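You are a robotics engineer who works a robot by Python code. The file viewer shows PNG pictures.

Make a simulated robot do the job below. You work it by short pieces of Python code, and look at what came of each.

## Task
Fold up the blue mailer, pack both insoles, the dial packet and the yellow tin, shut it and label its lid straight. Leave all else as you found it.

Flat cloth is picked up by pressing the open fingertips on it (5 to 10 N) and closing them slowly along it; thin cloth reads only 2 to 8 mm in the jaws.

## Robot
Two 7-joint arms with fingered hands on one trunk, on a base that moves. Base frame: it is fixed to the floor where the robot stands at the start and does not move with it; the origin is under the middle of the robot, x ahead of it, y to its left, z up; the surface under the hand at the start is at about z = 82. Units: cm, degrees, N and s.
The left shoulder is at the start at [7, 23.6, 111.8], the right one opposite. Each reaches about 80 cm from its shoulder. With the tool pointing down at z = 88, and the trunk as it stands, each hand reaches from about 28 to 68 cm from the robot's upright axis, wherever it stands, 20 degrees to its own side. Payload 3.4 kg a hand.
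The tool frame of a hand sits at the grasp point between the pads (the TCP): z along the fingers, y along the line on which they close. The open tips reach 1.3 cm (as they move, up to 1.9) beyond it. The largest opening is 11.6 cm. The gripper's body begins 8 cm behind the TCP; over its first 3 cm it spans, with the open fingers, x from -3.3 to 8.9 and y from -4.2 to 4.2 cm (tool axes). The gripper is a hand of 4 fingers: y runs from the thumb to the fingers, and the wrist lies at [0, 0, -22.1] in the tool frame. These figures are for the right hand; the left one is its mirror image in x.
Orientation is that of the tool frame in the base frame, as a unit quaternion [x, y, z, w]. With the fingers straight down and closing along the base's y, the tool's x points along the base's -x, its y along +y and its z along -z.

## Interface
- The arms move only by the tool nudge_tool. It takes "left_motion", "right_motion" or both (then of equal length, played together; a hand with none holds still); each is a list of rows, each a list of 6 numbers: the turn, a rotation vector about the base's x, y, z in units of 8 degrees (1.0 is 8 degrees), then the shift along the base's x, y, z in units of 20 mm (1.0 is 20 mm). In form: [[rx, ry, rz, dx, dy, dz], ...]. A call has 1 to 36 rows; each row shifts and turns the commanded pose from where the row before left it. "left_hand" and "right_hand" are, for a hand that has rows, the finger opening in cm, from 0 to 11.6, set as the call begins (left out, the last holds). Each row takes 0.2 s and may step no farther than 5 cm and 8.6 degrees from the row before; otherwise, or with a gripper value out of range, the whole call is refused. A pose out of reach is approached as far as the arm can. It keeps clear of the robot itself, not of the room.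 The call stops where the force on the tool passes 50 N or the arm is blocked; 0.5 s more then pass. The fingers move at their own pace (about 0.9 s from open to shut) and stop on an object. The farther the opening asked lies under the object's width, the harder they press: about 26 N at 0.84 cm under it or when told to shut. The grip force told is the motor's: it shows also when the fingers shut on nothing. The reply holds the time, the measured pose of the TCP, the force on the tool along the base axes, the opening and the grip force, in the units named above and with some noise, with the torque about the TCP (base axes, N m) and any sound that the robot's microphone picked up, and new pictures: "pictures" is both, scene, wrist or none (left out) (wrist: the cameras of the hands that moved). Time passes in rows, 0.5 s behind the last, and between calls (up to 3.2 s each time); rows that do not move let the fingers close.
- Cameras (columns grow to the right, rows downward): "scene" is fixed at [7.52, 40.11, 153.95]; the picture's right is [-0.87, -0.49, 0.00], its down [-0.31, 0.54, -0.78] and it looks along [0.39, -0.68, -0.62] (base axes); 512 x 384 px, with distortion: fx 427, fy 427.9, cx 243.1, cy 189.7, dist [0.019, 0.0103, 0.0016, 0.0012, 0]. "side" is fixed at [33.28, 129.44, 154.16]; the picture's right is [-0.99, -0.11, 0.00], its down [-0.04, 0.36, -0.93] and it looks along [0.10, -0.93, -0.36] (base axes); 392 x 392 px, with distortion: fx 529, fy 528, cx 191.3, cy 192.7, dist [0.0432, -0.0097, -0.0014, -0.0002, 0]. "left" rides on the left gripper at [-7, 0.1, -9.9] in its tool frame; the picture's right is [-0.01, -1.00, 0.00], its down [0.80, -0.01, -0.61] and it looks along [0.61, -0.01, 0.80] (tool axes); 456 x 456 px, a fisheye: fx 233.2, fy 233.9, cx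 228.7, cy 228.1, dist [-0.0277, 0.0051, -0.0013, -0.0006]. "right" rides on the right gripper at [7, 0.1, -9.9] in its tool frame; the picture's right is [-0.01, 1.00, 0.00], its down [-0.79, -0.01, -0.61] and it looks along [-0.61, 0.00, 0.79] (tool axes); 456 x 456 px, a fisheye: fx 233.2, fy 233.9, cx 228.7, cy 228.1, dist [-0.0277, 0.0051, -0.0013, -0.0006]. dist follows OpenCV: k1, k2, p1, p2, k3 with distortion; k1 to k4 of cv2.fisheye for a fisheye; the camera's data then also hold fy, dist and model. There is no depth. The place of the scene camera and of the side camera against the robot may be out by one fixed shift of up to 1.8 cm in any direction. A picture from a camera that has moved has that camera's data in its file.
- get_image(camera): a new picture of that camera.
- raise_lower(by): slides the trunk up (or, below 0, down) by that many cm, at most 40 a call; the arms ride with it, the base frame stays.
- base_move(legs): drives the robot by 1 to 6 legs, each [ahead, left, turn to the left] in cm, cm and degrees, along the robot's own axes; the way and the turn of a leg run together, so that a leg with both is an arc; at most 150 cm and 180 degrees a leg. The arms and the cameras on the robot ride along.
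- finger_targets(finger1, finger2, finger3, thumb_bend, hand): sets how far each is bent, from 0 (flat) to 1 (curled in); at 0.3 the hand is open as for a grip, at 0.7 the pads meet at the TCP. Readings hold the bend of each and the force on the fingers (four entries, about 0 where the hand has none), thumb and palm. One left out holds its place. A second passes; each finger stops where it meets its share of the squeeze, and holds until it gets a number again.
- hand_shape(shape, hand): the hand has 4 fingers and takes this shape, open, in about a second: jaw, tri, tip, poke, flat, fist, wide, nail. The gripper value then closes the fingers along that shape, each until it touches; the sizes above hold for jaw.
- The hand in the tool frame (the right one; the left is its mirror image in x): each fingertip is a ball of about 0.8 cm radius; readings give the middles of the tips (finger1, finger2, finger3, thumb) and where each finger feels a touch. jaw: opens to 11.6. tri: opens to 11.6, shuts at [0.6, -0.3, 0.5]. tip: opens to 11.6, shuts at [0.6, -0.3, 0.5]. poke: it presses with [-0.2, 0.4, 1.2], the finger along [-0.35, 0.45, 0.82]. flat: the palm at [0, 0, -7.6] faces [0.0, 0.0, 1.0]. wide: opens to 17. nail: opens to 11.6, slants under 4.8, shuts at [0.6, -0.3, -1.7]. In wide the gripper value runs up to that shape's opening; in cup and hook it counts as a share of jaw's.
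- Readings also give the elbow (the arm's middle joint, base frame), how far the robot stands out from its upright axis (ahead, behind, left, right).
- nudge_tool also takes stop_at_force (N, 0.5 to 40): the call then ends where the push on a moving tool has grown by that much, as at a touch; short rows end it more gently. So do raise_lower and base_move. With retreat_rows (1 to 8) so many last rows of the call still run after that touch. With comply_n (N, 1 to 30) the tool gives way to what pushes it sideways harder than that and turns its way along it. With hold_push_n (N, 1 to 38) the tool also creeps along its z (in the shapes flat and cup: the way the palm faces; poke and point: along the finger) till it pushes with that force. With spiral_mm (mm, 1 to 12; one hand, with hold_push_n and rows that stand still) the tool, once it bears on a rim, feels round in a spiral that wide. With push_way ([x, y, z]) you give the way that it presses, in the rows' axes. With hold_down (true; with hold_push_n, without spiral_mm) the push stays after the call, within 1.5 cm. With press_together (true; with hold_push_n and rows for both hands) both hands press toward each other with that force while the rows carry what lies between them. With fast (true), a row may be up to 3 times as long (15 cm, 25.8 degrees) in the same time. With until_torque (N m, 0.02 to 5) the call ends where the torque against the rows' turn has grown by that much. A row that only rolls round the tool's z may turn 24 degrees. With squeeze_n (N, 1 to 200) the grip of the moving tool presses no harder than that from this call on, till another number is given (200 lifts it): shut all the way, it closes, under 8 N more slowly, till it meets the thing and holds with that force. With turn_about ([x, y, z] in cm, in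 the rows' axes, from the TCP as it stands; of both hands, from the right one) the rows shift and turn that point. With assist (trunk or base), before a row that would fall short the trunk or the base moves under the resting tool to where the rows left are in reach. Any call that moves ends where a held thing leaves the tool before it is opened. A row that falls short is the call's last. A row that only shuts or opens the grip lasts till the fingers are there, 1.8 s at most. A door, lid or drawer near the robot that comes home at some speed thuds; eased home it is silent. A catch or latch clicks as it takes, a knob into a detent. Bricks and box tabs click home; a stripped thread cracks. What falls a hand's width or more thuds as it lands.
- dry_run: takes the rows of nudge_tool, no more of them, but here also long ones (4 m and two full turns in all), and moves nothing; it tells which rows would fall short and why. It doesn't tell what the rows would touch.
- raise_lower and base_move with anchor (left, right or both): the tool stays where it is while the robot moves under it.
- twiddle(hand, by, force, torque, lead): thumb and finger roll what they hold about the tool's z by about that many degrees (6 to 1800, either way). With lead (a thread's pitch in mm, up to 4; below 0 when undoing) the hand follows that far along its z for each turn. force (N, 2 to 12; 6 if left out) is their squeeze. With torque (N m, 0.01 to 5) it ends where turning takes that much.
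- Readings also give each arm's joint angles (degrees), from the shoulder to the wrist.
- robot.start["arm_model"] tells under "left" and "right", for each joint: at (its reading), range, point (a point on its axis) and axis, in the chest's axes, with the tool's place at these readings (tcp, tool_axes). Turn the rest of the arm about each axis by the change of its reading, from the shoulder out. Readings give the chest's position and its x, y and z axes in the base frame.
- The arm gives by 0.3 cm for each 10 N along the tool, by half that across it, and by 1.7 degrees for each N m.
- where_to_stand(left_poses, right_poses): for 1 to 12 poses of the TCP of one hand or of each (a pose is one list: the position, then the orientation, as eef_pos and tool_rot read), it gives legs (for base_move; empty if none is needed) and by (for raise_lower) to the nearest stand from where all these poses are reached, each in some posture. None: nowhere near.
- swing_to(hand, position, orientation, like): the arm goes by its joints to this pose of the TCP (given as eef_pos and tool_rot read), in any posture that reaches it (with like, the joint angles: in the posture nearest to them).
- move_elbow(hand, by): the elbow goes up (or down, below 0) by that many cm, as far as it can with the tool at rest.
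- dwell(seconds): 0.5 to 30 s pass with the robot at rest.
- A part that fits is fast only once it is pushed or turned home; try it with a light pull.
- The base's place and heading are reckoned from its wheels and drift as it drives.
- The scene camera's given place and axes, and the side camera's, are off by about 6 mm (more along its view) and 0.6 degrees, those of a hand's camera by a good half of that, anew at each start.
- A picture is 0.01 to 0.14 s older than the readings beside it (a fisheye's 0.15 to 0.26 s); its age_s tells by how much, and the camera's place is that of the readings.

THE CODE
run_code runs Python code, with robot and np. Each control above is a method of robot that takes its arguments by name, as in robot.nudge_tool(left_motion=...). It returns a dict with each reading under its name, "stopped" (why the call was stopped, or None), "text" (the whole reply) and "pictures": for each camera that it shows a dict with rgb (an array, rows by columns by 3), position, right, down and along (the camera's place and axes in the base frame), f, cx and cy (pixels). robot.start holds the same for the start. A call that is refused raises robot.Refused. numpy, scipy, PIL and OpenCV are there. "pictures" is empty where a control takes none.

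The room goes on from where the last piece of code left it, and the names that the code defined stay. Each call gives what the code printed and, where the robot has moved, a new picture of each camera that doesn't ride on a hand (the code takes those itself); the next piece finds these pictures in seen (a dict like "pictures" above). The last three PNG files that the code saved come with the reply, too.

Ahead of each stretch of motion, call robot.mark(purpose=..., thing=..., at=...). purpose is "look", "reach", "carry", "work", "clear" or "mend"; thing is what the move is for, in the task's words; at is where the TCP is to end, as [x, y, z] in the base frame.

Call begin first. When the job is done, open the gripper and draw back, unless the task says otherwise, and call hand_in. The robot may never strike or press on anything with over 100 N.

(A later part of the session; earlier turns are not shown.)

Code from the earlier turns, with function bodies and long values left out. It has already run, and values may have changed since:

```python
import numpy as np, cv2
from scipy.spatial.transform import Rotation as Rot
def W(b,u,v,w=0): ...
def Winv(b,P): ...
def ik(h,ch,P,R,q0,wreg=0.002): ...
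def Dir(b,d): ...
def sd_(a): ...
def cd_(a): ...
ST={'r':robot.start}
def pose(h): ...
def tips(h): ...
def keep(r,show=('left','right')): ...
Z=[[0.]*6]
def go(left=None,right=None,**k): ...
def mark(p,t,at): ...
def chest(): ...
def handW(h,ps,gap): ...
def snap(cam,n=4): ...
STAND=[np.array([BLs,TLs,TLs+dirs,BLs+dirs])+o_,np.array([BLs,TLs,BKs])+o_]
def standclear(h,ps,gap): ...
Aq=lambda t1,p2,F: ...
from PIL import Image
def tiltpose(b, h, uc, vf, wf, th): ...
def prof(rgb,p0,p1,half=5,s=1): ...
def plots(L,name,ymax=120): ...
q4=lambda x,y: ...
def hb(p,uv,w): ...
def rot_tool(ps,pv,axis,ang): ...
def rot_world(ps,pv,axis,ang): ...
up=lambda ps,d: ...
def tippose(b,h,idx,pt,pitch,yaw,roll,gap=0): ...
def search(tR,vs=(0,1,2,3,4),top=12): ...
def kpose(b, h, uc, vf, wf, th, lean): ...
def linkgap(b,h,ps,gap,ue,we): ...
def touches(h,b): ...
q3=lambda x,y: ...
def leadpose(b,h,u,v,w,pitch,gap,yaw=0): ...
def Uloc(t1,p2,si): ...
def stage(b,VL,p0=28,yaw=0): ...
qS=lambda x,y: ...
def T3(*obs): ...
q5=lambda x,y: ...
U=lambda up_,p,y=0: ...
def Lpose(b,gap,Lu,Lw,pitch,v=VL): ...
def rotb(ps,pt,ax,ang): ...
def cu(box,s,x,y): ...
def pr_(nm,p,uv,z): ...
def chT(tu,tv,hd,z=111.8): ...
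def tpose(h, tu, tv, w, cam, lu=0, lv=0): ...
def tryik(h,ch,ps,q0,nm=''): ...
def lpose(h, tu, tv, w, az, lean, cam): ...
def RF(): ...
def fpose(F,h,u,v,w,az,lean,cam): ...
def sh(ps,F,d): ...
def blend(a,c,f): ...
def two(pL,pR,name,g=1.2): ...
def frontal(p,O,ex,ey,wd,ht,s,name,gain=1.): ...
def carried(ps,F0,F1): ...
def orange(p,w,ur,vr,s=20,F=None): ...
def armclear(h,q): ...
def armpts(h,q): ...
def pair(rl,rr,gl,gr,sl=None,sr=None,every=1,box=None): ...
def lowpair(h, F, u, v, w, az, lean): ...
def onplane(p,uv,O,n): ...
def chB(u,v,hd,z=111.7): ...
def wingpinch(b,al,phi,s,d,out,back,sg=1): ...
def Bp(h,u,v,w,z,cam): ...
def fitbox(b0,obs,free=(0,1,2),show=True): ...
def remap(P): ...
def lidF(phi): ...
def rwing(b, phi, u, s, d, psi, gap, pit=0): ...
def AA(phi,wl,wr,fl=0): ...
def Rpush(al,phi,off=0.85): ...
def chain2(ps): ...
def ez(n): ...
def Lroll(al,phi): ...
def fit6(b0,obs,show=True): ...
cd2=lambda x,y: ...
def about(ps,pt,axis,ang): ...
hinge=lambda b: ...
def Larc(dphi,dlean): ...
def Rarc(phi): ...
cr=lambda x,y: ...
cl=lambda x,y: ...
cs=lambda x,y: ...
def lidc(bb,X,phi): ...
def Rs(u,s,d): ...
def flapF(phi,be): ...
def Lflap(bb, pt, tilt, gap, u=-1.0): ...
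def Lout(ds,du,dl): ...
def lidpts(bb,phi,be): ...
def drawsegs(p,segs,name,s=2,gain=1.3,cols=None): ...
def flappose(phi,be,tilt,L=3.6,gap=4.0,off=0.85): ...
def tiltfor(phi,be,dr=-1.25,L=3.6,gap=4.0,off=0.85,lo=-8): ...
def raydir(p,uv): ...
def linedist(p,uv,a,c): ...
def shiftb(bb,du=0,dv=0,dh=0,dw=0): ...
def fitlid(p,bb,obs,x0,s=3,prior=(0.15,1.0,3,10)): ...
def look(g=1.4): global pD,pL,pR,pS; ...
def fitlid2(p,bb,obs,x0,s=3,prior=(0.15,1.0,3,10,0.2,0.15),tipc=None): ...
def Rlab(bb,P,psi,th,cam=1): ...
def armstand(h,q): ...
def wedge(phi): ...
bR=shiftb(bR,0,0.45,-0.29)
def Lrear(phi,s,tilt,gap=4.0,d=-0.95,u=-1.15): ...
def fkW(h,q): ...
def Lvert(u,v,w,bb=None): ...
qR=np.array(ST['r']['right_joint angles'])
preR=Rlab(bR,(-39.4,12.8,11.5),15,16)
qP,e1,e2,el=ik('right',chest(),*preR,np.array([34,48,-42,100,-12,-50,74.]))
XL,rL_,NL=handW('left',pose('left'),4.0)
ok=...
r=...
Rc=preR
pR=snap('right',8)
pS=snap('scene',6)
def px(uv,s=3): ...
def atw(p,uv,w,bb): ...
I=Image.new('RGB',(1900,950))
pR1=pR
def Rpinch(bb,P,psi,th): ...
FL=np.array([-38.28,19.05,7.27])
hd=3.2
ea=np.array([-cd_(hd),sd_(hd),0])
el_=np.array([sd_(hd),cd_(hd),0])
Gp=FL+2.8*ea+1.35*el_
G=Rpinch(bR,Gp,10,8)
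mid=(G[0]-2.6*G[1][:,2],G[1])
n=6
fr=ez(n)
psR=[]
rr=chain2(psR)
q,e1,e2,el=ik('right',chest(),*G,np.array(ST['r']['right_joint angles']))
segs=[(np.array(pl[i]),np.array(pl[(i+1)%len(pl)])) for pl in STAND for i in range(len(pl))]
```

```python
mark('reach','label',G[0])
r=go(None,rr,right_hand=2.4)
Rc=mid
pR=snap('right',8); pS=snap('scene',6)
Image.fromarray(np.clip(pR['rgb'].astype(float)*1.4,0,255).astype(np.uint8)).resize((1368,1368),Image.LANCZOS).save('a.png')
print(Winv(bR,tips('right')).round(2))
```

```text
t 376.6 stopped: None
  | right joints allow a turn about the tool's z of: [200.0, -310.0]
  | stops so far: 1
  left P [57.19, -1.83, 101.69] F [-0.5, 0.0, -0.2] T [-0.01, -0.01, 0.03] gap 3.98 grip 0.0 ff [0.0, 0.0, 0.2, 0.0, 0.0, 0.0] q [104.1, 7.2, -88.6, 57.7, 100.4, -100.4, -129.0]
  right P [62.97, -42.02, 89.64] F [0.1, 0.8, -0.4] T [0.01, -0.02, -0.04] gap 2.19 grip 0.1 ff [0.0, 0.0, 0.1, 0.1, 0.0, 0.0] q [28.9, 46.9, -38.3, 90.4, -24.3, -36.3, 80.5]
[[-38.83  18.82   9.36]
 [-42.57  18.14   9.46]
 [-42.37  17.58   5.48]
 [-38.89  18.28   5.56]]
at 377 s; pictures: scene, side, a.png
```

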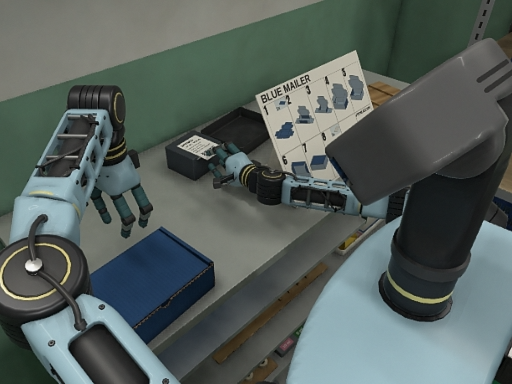

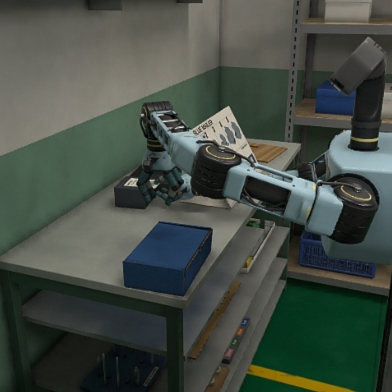

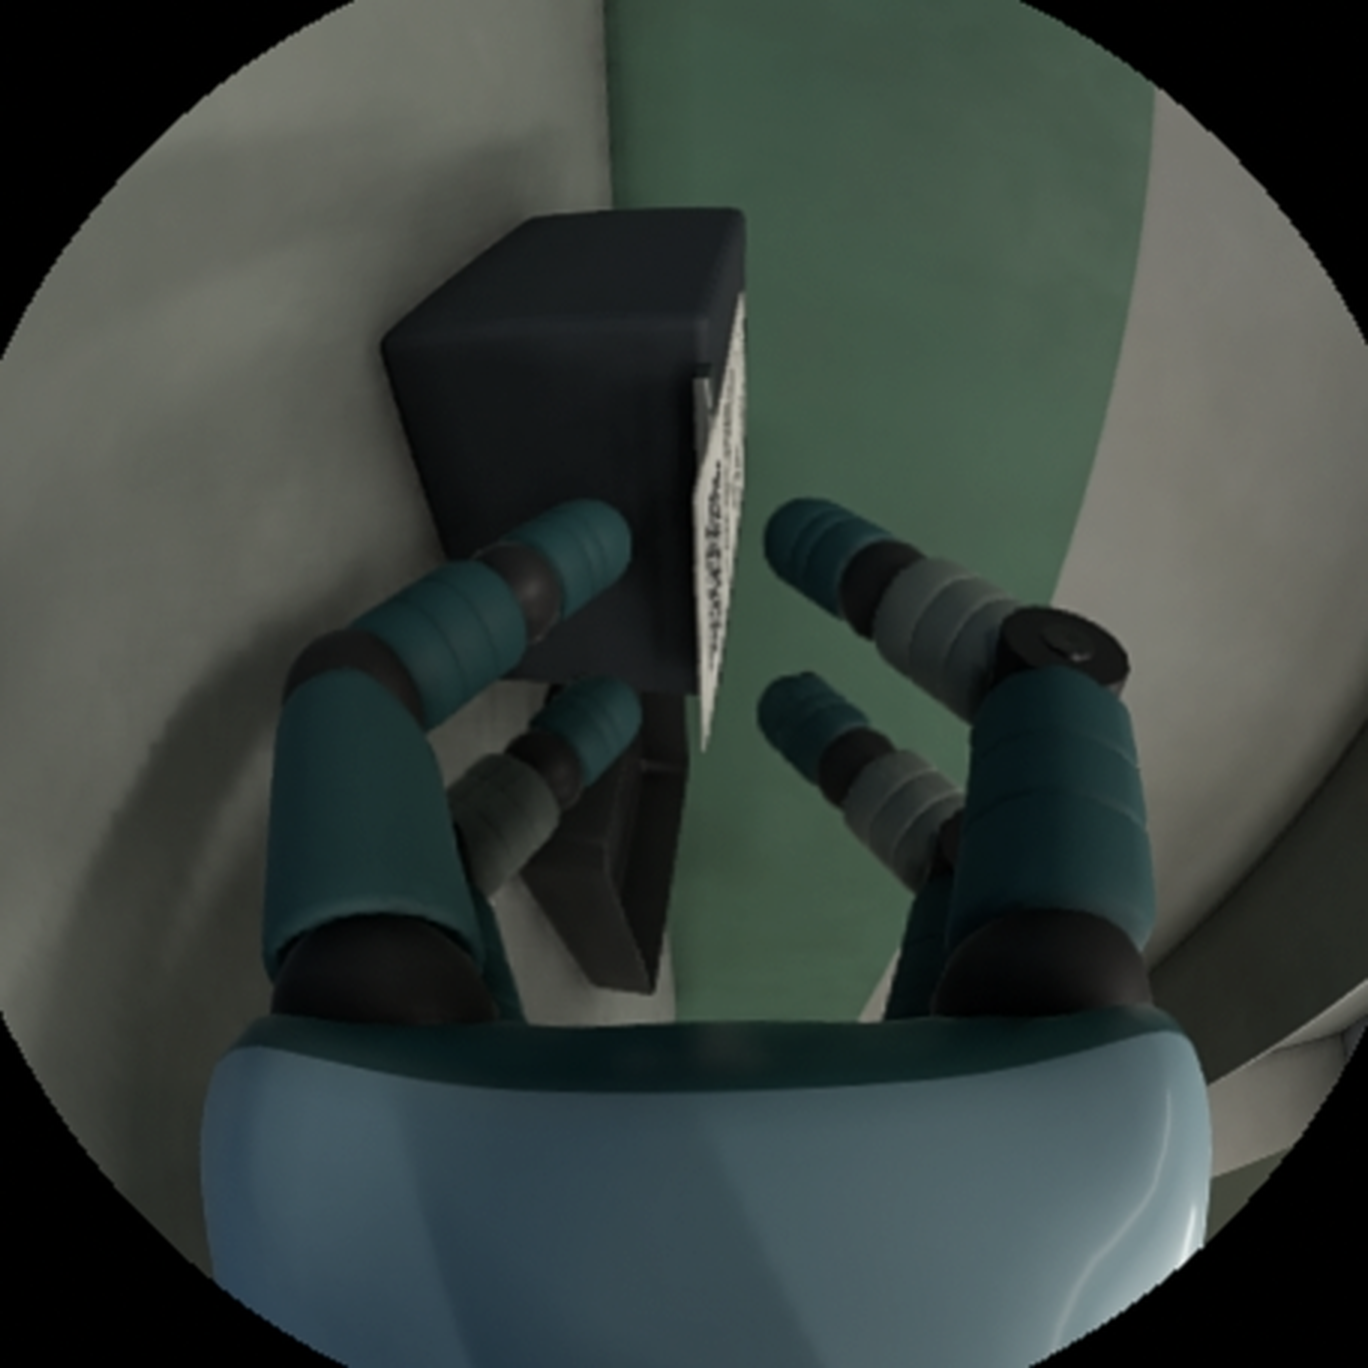

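```python
def tri2(a,ua,c,uc):
    o1,d1=np.array(a['position']),raydir(a,ua); o2,d2=np.array(c['position']),raydir(c,uc)
    t=np.linalg.lstsq(np.c_[d1,-d2],o2-o1,rcond=None)[0]; A,B=o1+t[0]*d1,o2+t[1]*d2; return (A+B)/2,np.linalg.norm(A-B)
for nm,u1,u2 in (('FL',(591,408),(693,494)),('FR',(639,609),(704,753)),('BL',(706,249),(742,290)),('bar',(614,323),(700,379)),('dFLb',(405,303),(381,346)),('dBLt',(713,184),(744,209))):
    X,e=tri2(pR1,px(u1),pR,px(u2)); print(nm,Winv(bR,X).round(2),round(e,2))
print(Winv(bR,pose('right')[0]),Winv(bR,Rc[0]))
pR2=pR
Image.fromarray(np.clip(pR['rgb'].astype(float)*1.8,0,255).astype(np.uint8)).crop((170,80,300,260)).resize((130*7,180*7),Image.LANCZOS).save('a.png')
```

```text
FL [-38.22  19.     7.29] 0.06
FR [-45.87  19.52   7.31] 0.11
BL [-37.73  30.95   7.23] 0.19
bar [-37.06  21.51   7.13] 0.12
dFLb [-3.620e+01  2.227e+01 -2.000e-02] 0.13
dBLt [-35.37  33.03   7.16] 0.08
[-40.53315336  17.70685722   7.53939253] [-40.47580246  17.57976305   7.69447796]
at 377 s; pictures: a.png
```

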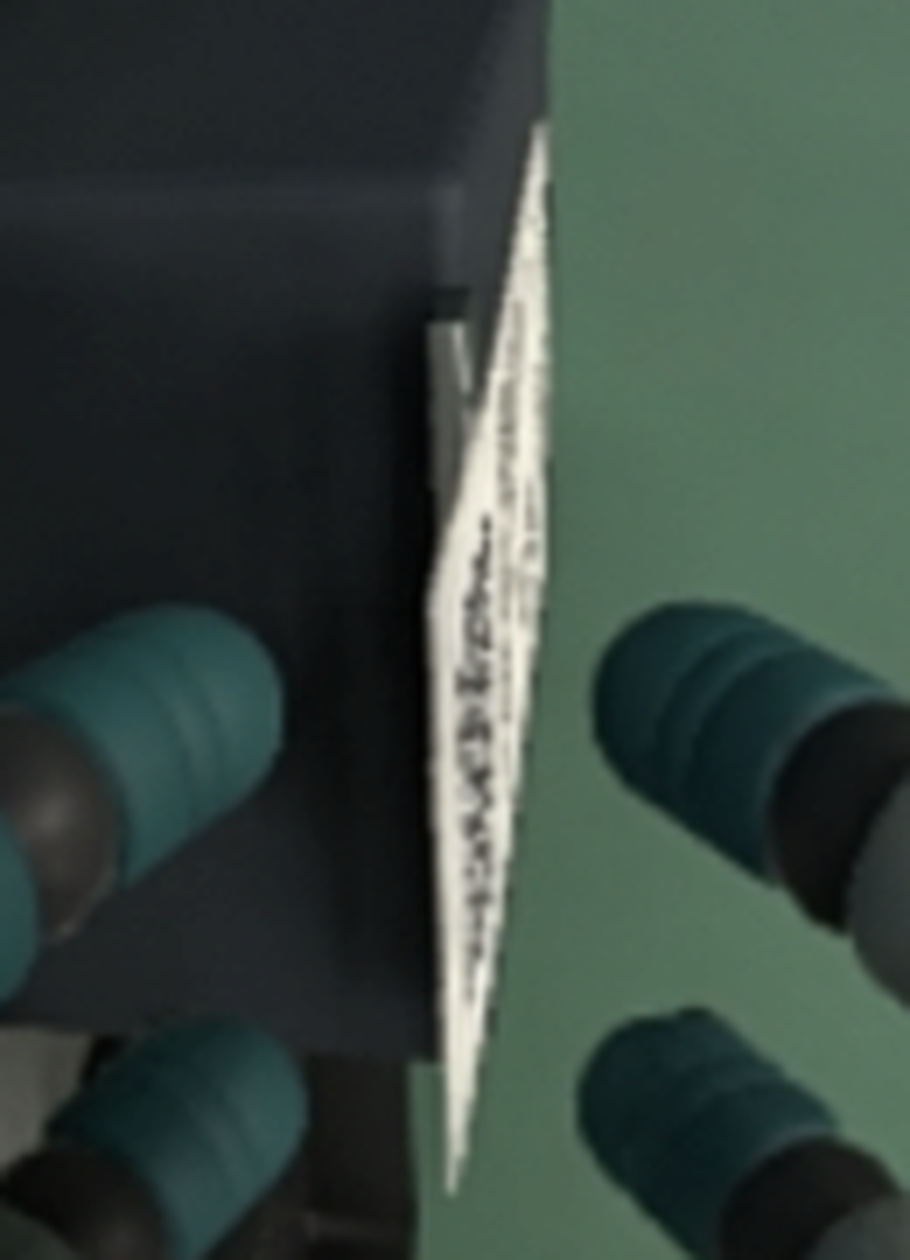

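```python
d=Dir(bR,(-0.34,2.25,-0.15))
psR=[(Rc[0]+d*f,Rc[1]) for f in (0,0.35,0.8,1.0)]
mark('reach','label',psR[-1][0])
r=go(None,chain2(psR),stop_at_force=4)
Rc=psR[-1]
print(Winv(bR,tips('right')).round(2))
if r['stopped'] is None:
    r=go(None,Z,right_hand=0,squeeze_n=10)
    print(Winv(bR,tips('right')).round(2))
pR=snap('right',8); pS=snap('scene',6)
Image.fromarray(np.clip(pR['rgb'].astype(float)*1.4,0,255).astype(np.uint8)).resize((1368,1368),Image.LANCZOS).save('a.png')
Image.fromarray(np.clip(pS['rgb'].astype(float)*1.1,0,255).astype(np.uint8)).crop((160,110,270,205)).resize((1100,950),Image.LANCZOS).save('b.png')
```

```text
t 378.1 stopped: None
  | right joints allow a turn about the tool's z of: [210.0, -310.0]
  | stops so far: 1
  left P [57.19, -1.84, 101.69] F [-0.7, 0.5, 0.3] T [0.04, -0.01, 0.04] gap 3.98 grip 0.1 ff [0.1, 0.0, 0.1, 0.0, 0.1, 0.1] q [104.1, 7.2, -88.6, 57.7, 100.4, -100.4, -129.0]
  right P [65.04, -42.76, 89.52] F [-0.1, 0.1, 0.3] T [0.0, -0.02, -0.01] gap 2.24 grip 0.0 ff [0.1, 0.0, 0.1, 0.0, 0.0, 0.0] q [32.8, 43.5, -39.0, 83.8, -24.2, -33.3, 79.0]
[[-39.18  20.93   9.32]
 [-42.83  20.32   9.34]
 [-42.63  19.76   5.36]
 [-39.15  20.46   5.44]]
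t 379.6 stopped: None
  | right joints allow a turn about the tool's z of: [210.0, -310.0]
  | stops so far: 1
  left P [57.21, -1.84, 101.67] F [0.4, -0.3, 0.1] T [-0.02, -0.01, -0.02] gap 3.98 grip 0.1 ff [0.0, 0.0, 0.0, 0.0, 0.0, 0.0] q [104.0, 7.1, -88.6, 57.6, 100.4, -100.4, -129.0]
    left_mean force [-0.14, 0.21, -0.14]
  right P [65.09, -42.76, 89.53] F [1.8, -0.6, 0.6] T [-0.04, 0.0, -0.02] gap 0.0 grip 10.1 ff [9.2, 9.0, 1.6, 0.0, 6.5, 0.1] q [32.8, 43.5, -39.0, 83.7, -24.2, -33.3, 79.0]
    right_mean force [-0.03, 0.13, 0.21]
    right_touch [[1.95, 0.18, 0.58], [-1.84, 0.14, 0.47], [-1.87, -0.07, 0.27], [1.79, 0.09, 0.4]]
[[-39.1   20.86   8.06]
 [-42.79  20.17   7.96]
 [-42.72  19.84   6.67]
 [-39.14  20.62   6.86]]
at 380 s; pictures: scene, side, a.png, b.png
```

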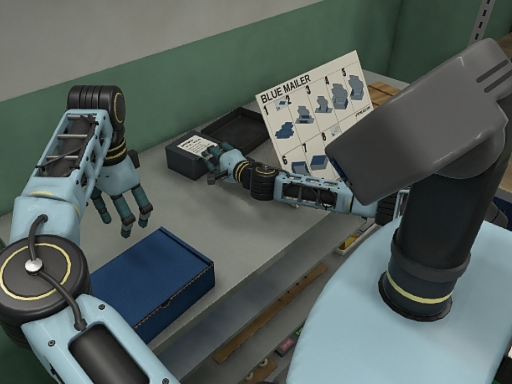

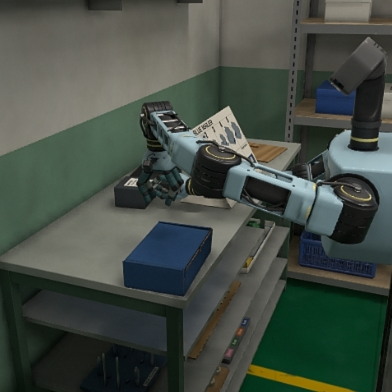

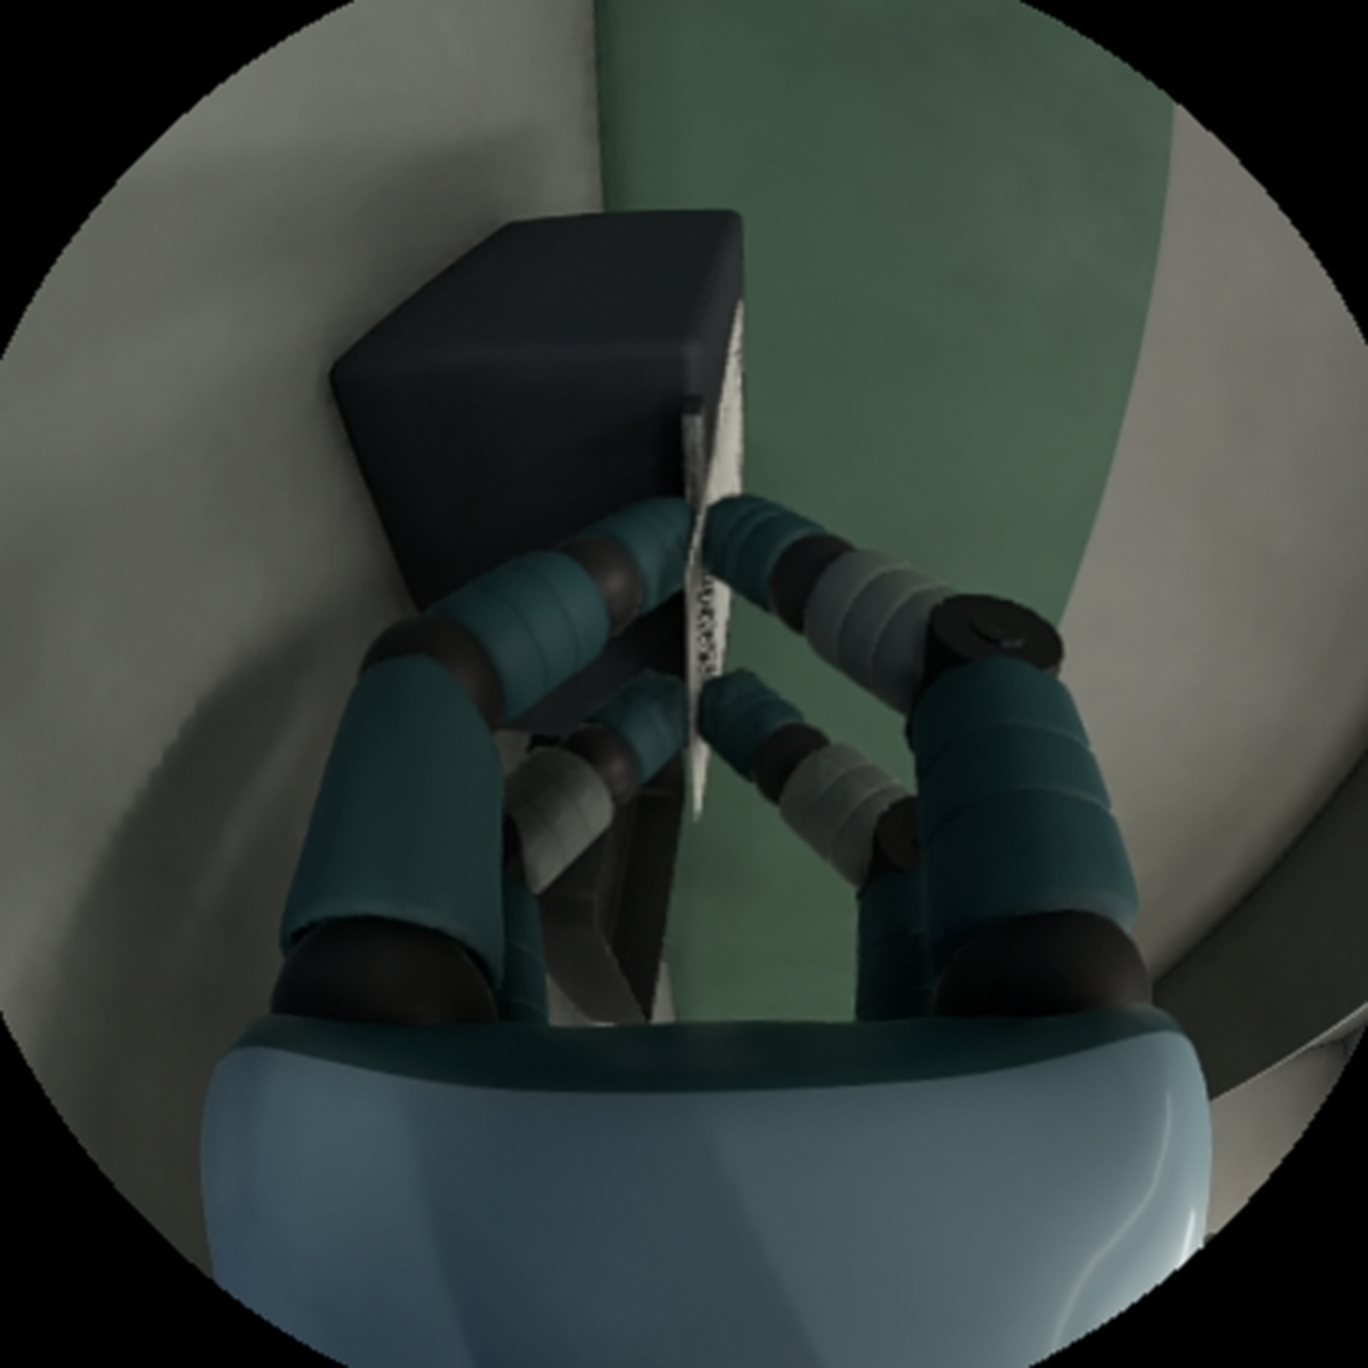

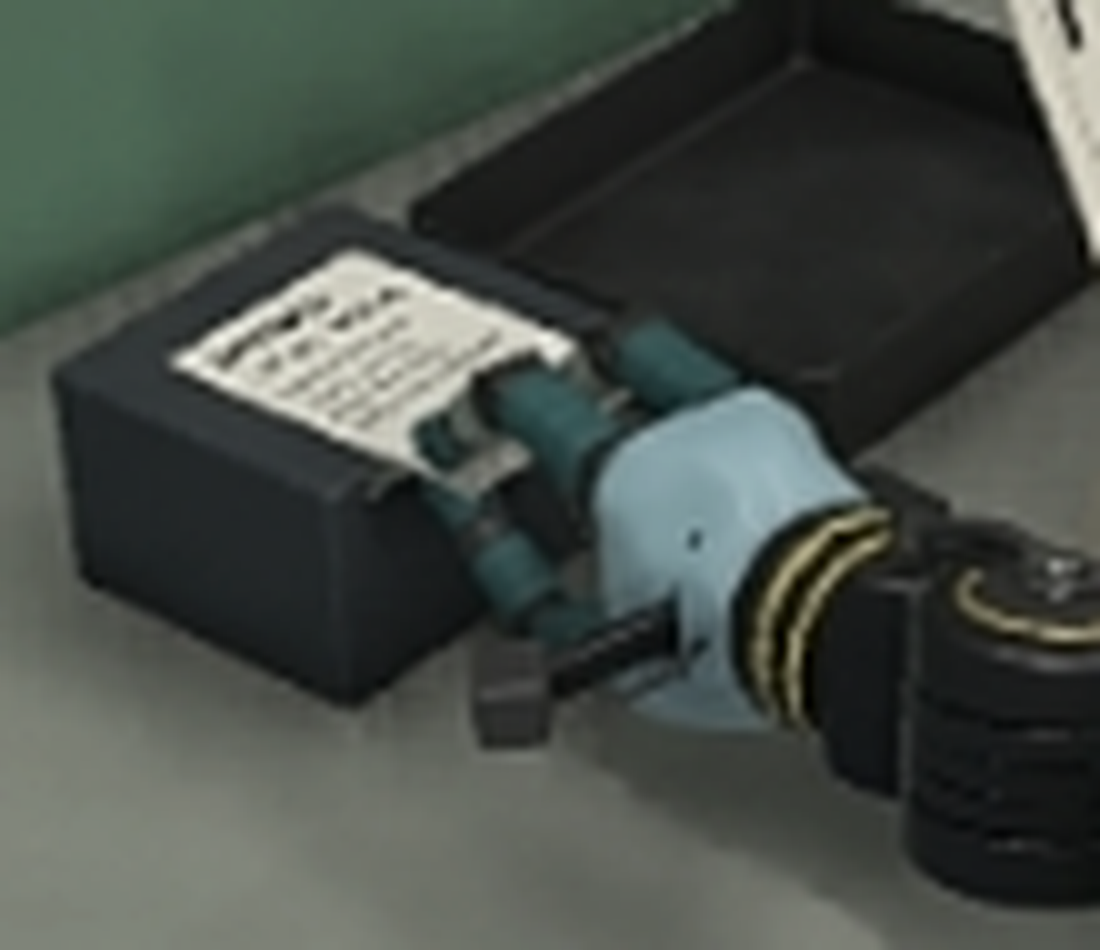

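```python
offs=[(0,0,0),(0.03,-0.2,0.4),(0.1,-0.6,1.2),(0.25,-1.1,2.4),(0.5,-1.7,3.8),(0.7,-2.1,4.8)]
psR=[(Rc[0]+Dir(bR,o),Rc[1]) for o in offs]
mark('carry','label',psR[-1][0])
r=go(None,chain2(psR),stop_at_force=6)
Rc=psR[-1] if r['stopped'] is None else pose('right')
pR=snap('right',8); pS=snap('scene',6); pD=snap('side',6); pL=snap('left',4)
Image.fromarray(np.clip(pR['rgb'].astype(float)*1.4,0,255).astype(np.uint8)).resize((1368,1368),Image.LANCZOS).save('a.png')
Image.fromarray(np.clip(pS['rgb'].astype(float)*1.1,0,255).astype(np.uint8)).crop((160,100,270,195)).resize((1100,950),Image.LANCZOS).save('b.png')
```

```text
t 382.4 stopped: None
  | right joints allow a turn about the tool's z of: [200.0, -300.0]
  | stops so far: 1
  left P [57.19, -1.84, 101.68] F [-0.6, -0.6, 0.4] T [0.03, -0.04, 0.01] gap 3.98 grip 0.1 ff [0.0, 0.1, 0.1, 0.0, 0.0, 0.0] q [103.9, 7.2, -88.7, 57.8, 100.4, -100.3, -129.0]
  right P [63.04, -41.57, 94.33] F [0.9, -0.3, -0.1] T [-0.02, 0.03, -0.02] gap 0.0 grip 9.6 ff [9.8, 8.8, 7.8, 0.1, 10.2, 0.0] q [33.7, 50.4, -39.8, 95.6, -14.9, -40.9, 74.7]
    right_touch [[1.84, 0.08, 0.56], [-1.79, -0.01, 0.37], [-1.88, -0.12, 0.37], [1.81, 0.07, 0.38]]
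at 382 s; pictures: scene, side, a.png, b.png
```

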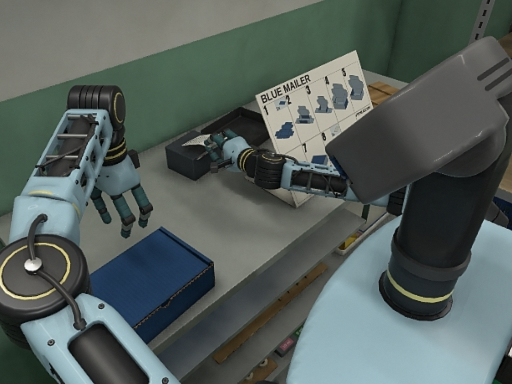

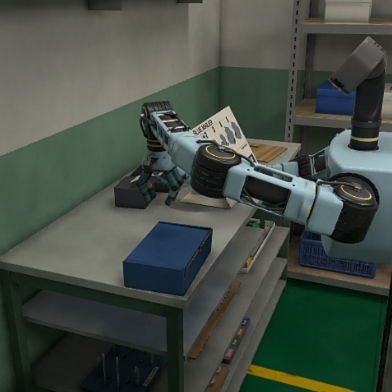

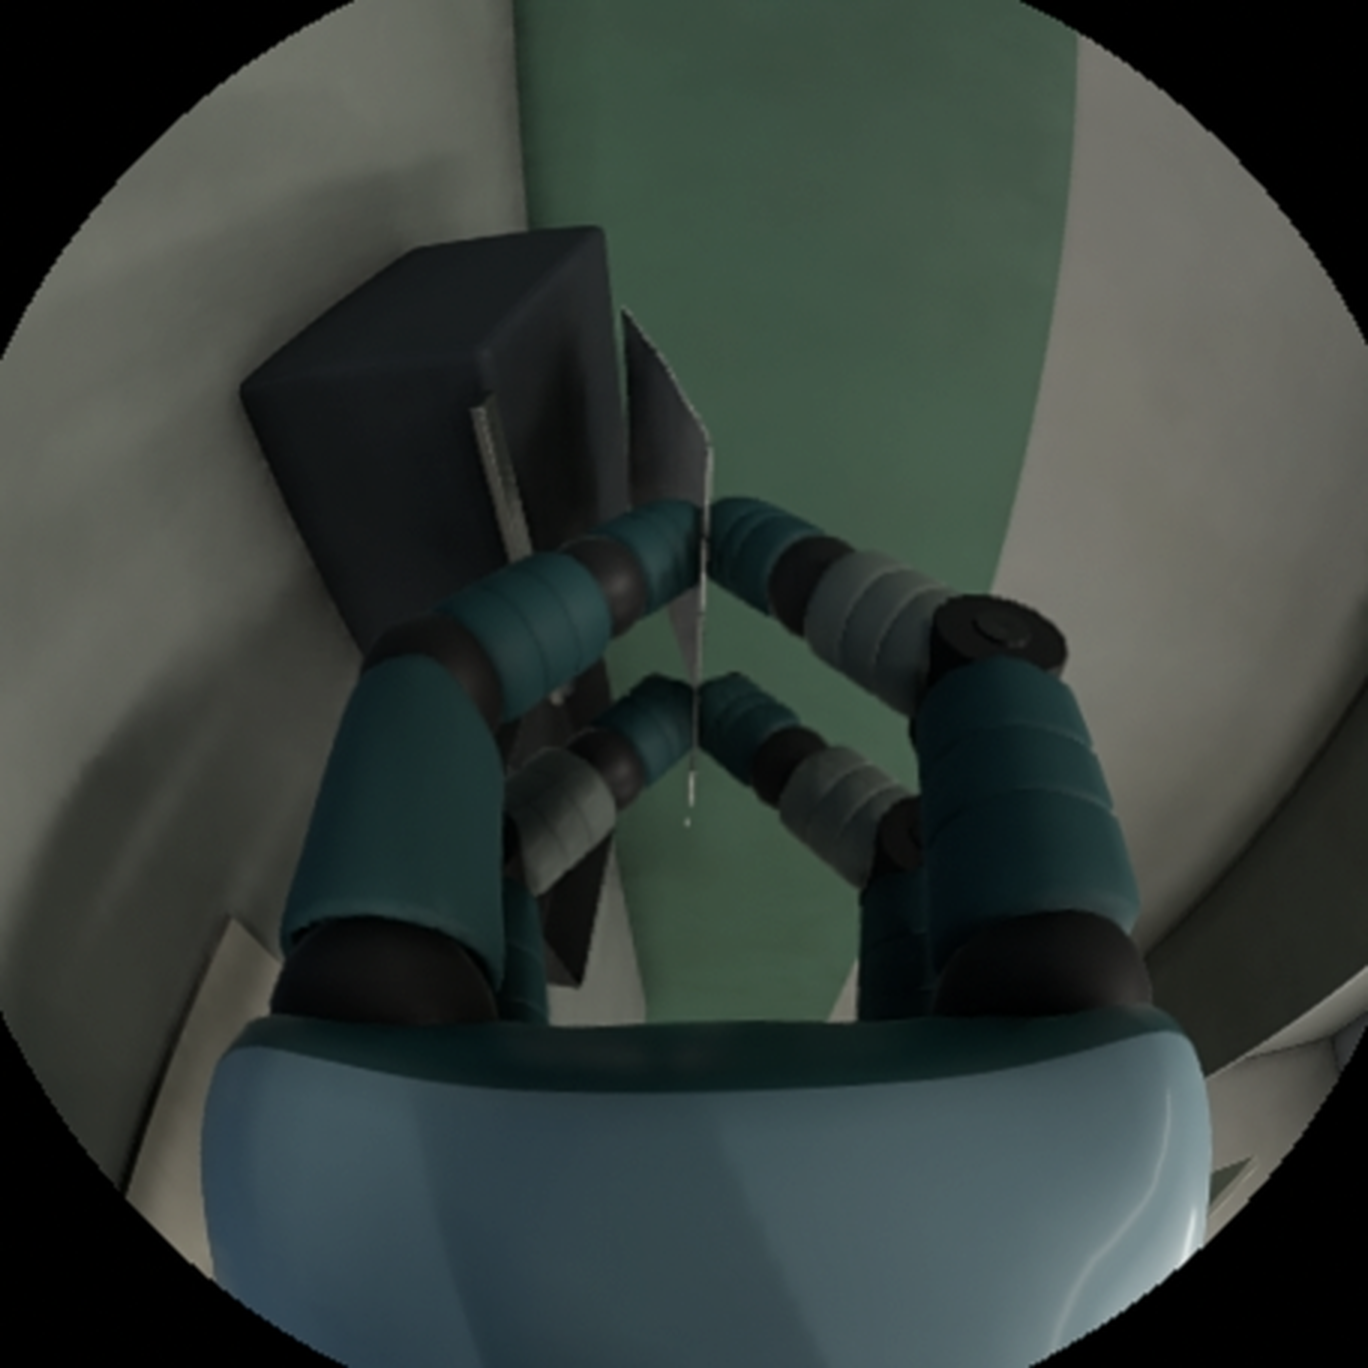

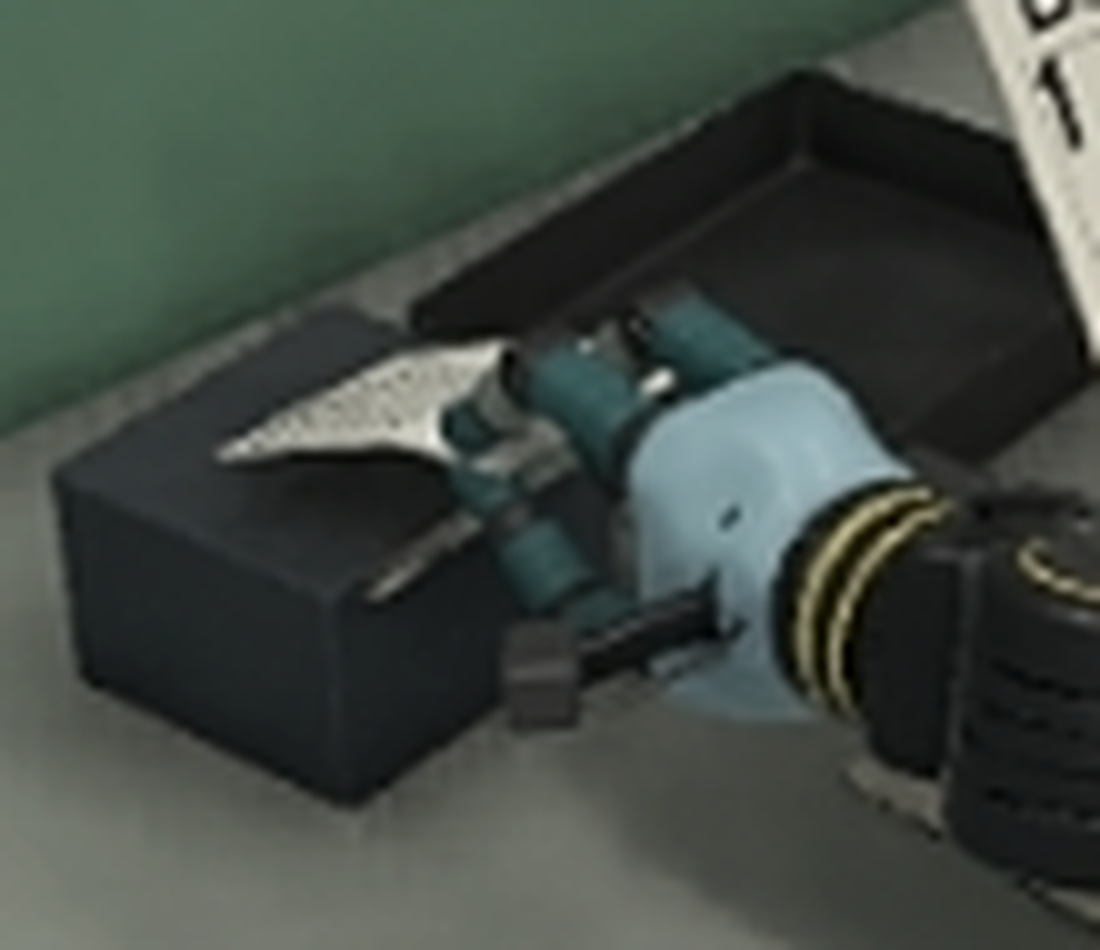

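```python
Pg=(np.array([65.09,-42.76,89.53]),Rc[1])
F0t=Pg[1].T@(W(bR,-42.05,19.26,7.3)-Pg[0]); lt=Pg[1].T@Dir(bR,(sd_(3.2),cd_(3.2),0)); lt[1]=0; lt/=np.linalg.norm(lt)
upt=np.array([0,1.,0])*np.sign((Pg[1][:,1])[2]); at=np.cross(upt,lt)   # at: toward the label's left
F0t[1]=0.05; print(F0t.round(2),lt.round(3),at.round(3),upt)
Pm=pose('right'); A_=Pm[1]@at; O_=Pm[0]+Pm[1]@(F0t+3.85*at)
print('left axis in box',(Winv(bR,O_+A_)-Winv(bR,O_)).round(3))
for nm,uv in (('near',(703,608)),('bend',(710,445)),('m',(690,405)),('m2',(660,355)),('far',(623,307))):
    X=onplane(pR,px(uv),O_,A_); Y=Pm[1].T@(X-Pm[0])-F0t; print(nm,Winv(bR,X).round(2),'l %.2f up %.2f'%(Y@lt,Y@upt))
X=onplane(pR,px((632,505)),O_-7.7*A_,A_); print('far right?',Winv(bR,X).round(2))
X=onplane(pR,px((687,825)),O_-7.7*A_,A_); print('near right',Winv(bR,X).round(2))
def Rlay(bb,F,th,hd=0,roll=0):
    l=Dir(bb,(sd_(hd)*cd_(th),cd_(hd)*cd_(th),-sd_(th))); a=Dir(bb,(cd_(hd),-sd_(hd),0)); u_=np.cross(l,a)
    Mw=np.c_[l,a,u_]; Mw=Rot.from_rotvec(l*np.radians(roll)).as_matrix()@Mw
    R_=Mw@np.c_[lt,at,upt].T; return W(bb,*F)-R_@F0t,R_
hov=Rlay(bR,(-1.9,-5.0,14.6),12); print(np.linalg.det(hov[1]))
n=17; fr=ez(n); psR=[]
a=Winv(bR,Rc[0]); c=Winv(bR,hov[0]); c1=a+np.array([7,-2,6]); c2=c+np.array([-14,0.5,2.5])
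for f in fr:
    P=(1-f)**3*a+3*f*(1-f)**2*c1+3*f*f*(1-f)*c2+f**3*c; psR.append((W(bR,*P),blend(Rc,hov,f)))
rr=chain2(psR); print(np.linalg.norm(np.array(rr)[:,3:],axis=1).round(1)*2)
pair(Z*len(rr),rr,4,0,sr=Rc,every=2); print(robot.dry_run(right_motion=rr)['text'])
```

```text
[-1.36  0.05 -0.43] [0.23  0.    0.973] [ 0.973  0.    -0.23 ] [0. 1. 0.]
left axis in box [ 0.998 -0.051  0.033]
near [-37.54  16.03  12.58] l -0.81 up 0.00
bend [-37.32  20.11  12.21] l 3.29 up 0.19
m [-37.23  21.59  11.65] l 4.83 up -0.15
m2 [-37.07  23.98  10.66] l 7.34 up -0.80
far [-36.86  27.25   9.1 ] l 10.80 up -1.90
far right? [-44.46  28.97   8.4 ]
near right [-45.17  17.32  11.92]
1.0000000000000002
[1.  2.  2.2 2.6 2.8 3.  3.2 3.2 3.4 3.4 3.4 3.4 3.2 3.  3.  2.8 1.4]
l [-15.3  13.8  19.7] e0.0 st38.4 q[ 104    7  -89   56  100 -100 -130] r [-50.8  31.   13. ] e0.0 st2.9 q[ 34  50 -40  96 -14 -42  74]  mut 23.5
l [-15.3  13.8  19.7] e0.0 st38.4 q[ 104    7  -89   56  100 -100 -130] r [-47.6  28.9  14.7] e0.0 st6.2 q[ 35  49 -41 104 -13 -51  71]  mut 19.7
l [-15.3  13.8  19.7] e0.0 st38.4 q[ 104    7  -89   56  100 -100 -130] r [-43.7  25.6  15.9] e0.0 st10.3 q[ 34  47 -43 113 -14 -61  69]  mut 15.5
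l [-15.3  13.8  19.7] e0.0 st38.4 q[ 104    7  -89   56  100 -100 -130] r [-39.1  21.6  16.5] e0.0 st15.7 q[ 34  43 -46 120 -18 -72  67]  mut 10.5
l [-15.3  13.8  19.7] e0.0 st38.4 q[ 104    7  -89   56  100 -100 -130] r [-34.1  17.3  16.7] e0.0 st18.7 q[ 34  35 -51 125 -24 -84  65]  mut 6.0
l [-15.3  13.8  19.7] e0.0 st38.4 q[ 104    7  -89   56  100 -100 -130] r [-28.8  13.1  16.4] e0.0 st18.0 q[ 34  25 -59 126 -33 -94  63]  mut 5.0
l [-15.3  13.8  19.7] e0.0 st38.4 q[ 104    7  -89   56  100 -100 -130] r [-23.4   9.6  15.9] e0.0 st18.9 q[  35   14  -67  122  -40 -101   62]  mut 2.5
l [-15.3  13.8  19.7] e0.0 st38.4 q[ 104    7  -89   56  100 -100 -130] r [-18.    7.   15.2] e0.0 st21.5 q[  36    4  -72  114  -45 -106   63]  mut 3.2
l [-15.3  13.8  19.7] e0.0 st38.4 q[ 104    7  -89   56  100 -100 -130] r [-14.    6.1  14.5] e0.0 st24.2 q[  37   -4  -75  105  -47 -107   65]  mut 4.2
every row is in reach
right fingertips at the last pose, as now bent (base frame): [[51.7, 3.1, 97.0], [49.9, -0.2, 97.0], [49.7, -0.2, 95.9], [51.4, 3.1, 95.8]]
at 382 s; pictures: scene, side
```

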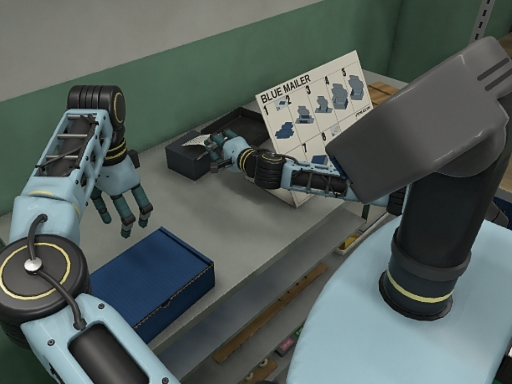

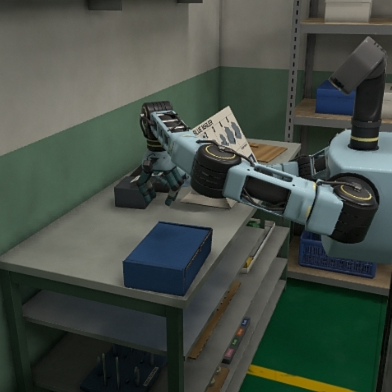

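```python
c1=a+np.array([6,-4,4.5]); c2=c+np.array([-17,-1.8,0.8]); psR=[]
for f in fr:
    P=(1-f)**3*a+3*f*(1-f)**2*c1+3*f*f*(1-f)*c2+f**3*c; psR.append((W(bR,*P),blend(Rc,hov,f)))
rr=chain2(psR)
pair(Z*len(rr),rr,4,0,sr=Rc,every=1); print(robot.dry_run(right_motion=rr)['text'])
XL,rL_,NL=handW('left',pose('left'),4.0)
lab=np.array([F0t+s*3.85*at+l*lt+h*upt for s in (-1,0,1) for l,h in ((0,0),(4,0.1),(8,-0.8),(11.5,-2.1))])
for ps_ in psR[::2]:
    X=ps_[0]+lab@ps_[1].T; print(Winv(bR,X[7]).round(1),'to left hand %.1f'%(np.linalg.norm(X[:,None]-XL[None],axis=2)-rL_[None]).min())
```

```text
l [-15.3  13.8  19.7] e0.0 st38.4 q[ 104    7  -89   56  100 -100 -130] r [-51.   30.8  12.8] e0.0 st2.8 q[ 34  50 -40  97 -14 -42  74]  mut 23.6
l [-15.3  13.8  19.7] e0.0 st38.4 q[ 104    7  -89   56  100 -100 -130] r [-49.7  29.6  13.6] e0.0 st4.1 q[ 33  51 -40 101 -14 -46  73]  mut 22.1
l [-15.3  13.8  19.7] e0.0 st38.4 q[ 104    7  -89   56  100 -100 -130] r [-48.2  28.1  14.1] e0.0 st5.6 q[ 33  51 -40 106 -14 -50  73]  mut 20.3
l [-15.3  13.8  19.7] e0.0 st38.4 q[ 104    7  -89   56  100 -100 -130] r [-46.6  26.3  14.6] e0.0 st7.3 q[ 32  51 -41 110 -14 -55  72]  mut 18.6
l [-15.3  13.8  19.7] e0.0 st38.4 q[ 104    7  -89   56  100 -100 -130] r [-44.7  24.4  14.9] e0.0 st9.4 q[ 31  50 -42 115 -15 -60  72]  mut 16.6
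l [-15.3  13.8  19.7] e0.0 st38.4 q[ 104    7  -89   56  100 -100 -130] r [-42.7  22.3  15.2] e0.0 st11.9 q[ 30  49 -43 120 -17 -66  71]  mut 14.3
l [-15.3  13.8  19.7] e0.0 st38.4 q[ 104    7  -89   56  100 -100 -130] r [-40.6  20.1  15.4] e0.0 st14.6 q[ 29  47 -45 124 -19 -71  70]  mut 12.0
l [-15.3  13.8  19.7] e0.0 st38.4 q[ 104    7  -89   56  100 -100 -130] r [-38.2  17.9  15.4] e0.0 st17.4 q[ 29  43 -47 127 -22 -77  69]  mut 10.0
l [-15.3  13.8  19.7] e0.0 st38.4 q[ 104    7  -89   56  100 -100 -130] r [-35.8  15.8  15.5] e0.0 st19.9 q[ 29  39 -50 129 -26 -82  67]  mut 8.4
l [-15.3  13.8  19.7] e0.0 st38.4 q[ 104    7  -89   56  100 -100 -130] r [-33.2  13.7  15.4] e0.0 st19.7 q[ 30  35 -54 130 -30 -88  65]  mut 7.4
l [-15.3  13.8  19.7] e0.0 st38.4 q[ 104    7  -89   56  100 -100 -130] r [-30.5  11.8  15.3] e0.0 st19.2 q[ 30  29 -58 130 -34 -93  64]  mut 7.2
l [-15.3  13.8  19.7] e0.0 st38.4 q[ 104    7  -89   56  100 -100 -130] r [-27.7  10.   15.2] e0.0 st19.0 q[ 31  23 -62 128 -39 -97  63]  mut 6.4
l [-15.3  13.8  19.7] e0.0 st38.4 q[ 104    7  -89   56  100 -100 -130] r [-24.8   8.5  15.1] e0.0 st19.4 q[  32   17  -66  125  -42 -100   62]  mut 4.5
l [-15.3  13.8  19.7] e0.0 st38.4 q[ 104    7  -89   56  100 -100 -130] r [-21.8   7.3  14.9] e0.0 st20.3 q[  33   11  -69  121  -45 -103   62]  mut 3.5
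l [-15.3  13.8  19.7] e0.0 st38.4 q[ 104    7  -89   56  100 -100 -130] r [-18.7   6.5  14.7] e0.0 st21.8 q[  33    5  -72  116  -47 -105   62]  mut 3.7
l [-15.3  13.8  19.7] e0.0 st38.4 q[ 104    7  -89   56  100 -100 -130] r [-15.6   6.1  14.6] e0.0 st23.6 q[  34   -2  -73  109  -48 -105   63]  mut 3.9
l [-15.3  13.8  19.7] e0.0 st38.4 q[ 104    7  -89   56  100 -100 -130] r [-14.    6.1  14.5] e0.0 st24.7 q[  35   -5  -73  105  -48 -105   63]  mut 4.2
every row is in reach
right fingertips at the last pose, as now bent (base frame): [[51.6, 3.1, 97.0], [49.9, -0.2, 97.0], [49.6, -0.2, 95.9], [51.4, 3.1, 95.8]]
[-40.6  28.2   8.8] to left hand 34.5
[-38.8  26.6   9.9] to left hand 32.0
[-35.5  23.6  10.8] to left hand 27.9
[-31.4  19.9  11.3] to left hand 23.2
[-26.7  15.8  11.5] to left hand 18.3
[-21.4  12.   11.4] to left hand 13.1
[-15.7   8.7  11.1] to left hand 8.0
[-9.7  6.5 10.7] to left hand 4.3
[-3.5  5.7 10.3] to left hand 4.7
at 382 s; pictures: scene, side
```

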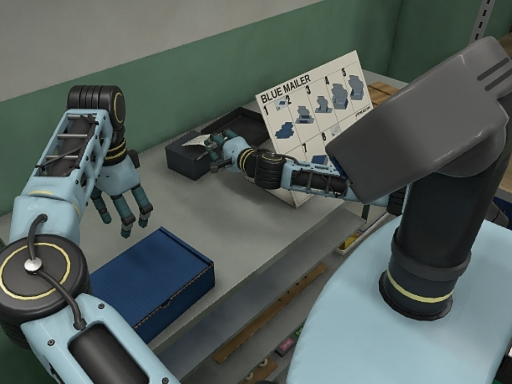

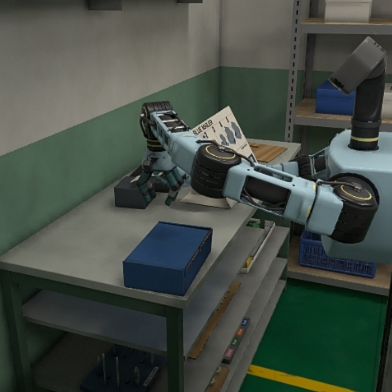

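```python
mark('carry','label',hov[0])
r=go(None,rr)
Rc=hov if r['stopped'] is None else pose('right')
pR=snap('right',8); pS=snap('scene',6); pD=snap('side',6); pL=snap('left',8)
Image.fromarray(np.clip(pL['rgb'].astype(float)*1.0,0,255).astype(np.uint8)).resize((1368,1368),Image.LANCZOS).save('a.png')
Image.fromarray(np.clip(pR['rgb'].astype(float)*1.4,0,255).astype(np.uint8)).resize((1368,1368),Image.LANCZOS).save('b.png')
def fixedcrop():
    I=Image.new('RGB',(1900,950))
    I.paste(Image.fromarray(np.clip(pD['rgb'].astype(float)*1.3,0,255).astype(np.uint8)).crop((110,180,230,300)).resize((950,950),Image.LANCZOS),(0,0))
    I.paste(Image.fromarray(np.clip(pS['rgb'].astype(float)*1.2,0,255).astype(np.uint8)).crop((60,190,230,360)).resize((950,950),Image.LANCZOS),(950,0)); I.save('c.png')
fixedcrop()
```

```text
t 387.1 stopped: None
  | right joints allow a turn about the tool's z of: [0.0, -240.0]
  | stops so far: 1
  left P [57.23, -1.62, 101.62] F [-0.2, 0.0, 0.1] T [-0.02, 0.01, -0.04] gap 3.98 grip 0.1 ff [0.0, 0.0, 0.0, 0.0, 0.0, 0.1] q [104.0, 7.1, -88.7, 57.5, 100.4, -100.4, -129.1]
  right P [50.34, 1.61, 96.49] F [0.5, 0.1, -0.7] T [-0.02, -0.03, 0.03] gap 0.0 grip 10.4 ff [9.6, 8.2, 7.0, 0.0, 9.1, 0.0] q [26.4, -7.4, -68.2, 105.9, -56.4, -99.3, 58.1]
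    right_touch [[1.92, 0.15, 0.52], [-1.83, -0.1, 0.48], [-1.89, -0.06, 0.45], [1.8, 0.12, 0.37]]
at 387 s; pictures: scene, side, a.png, b.png, c.png
```

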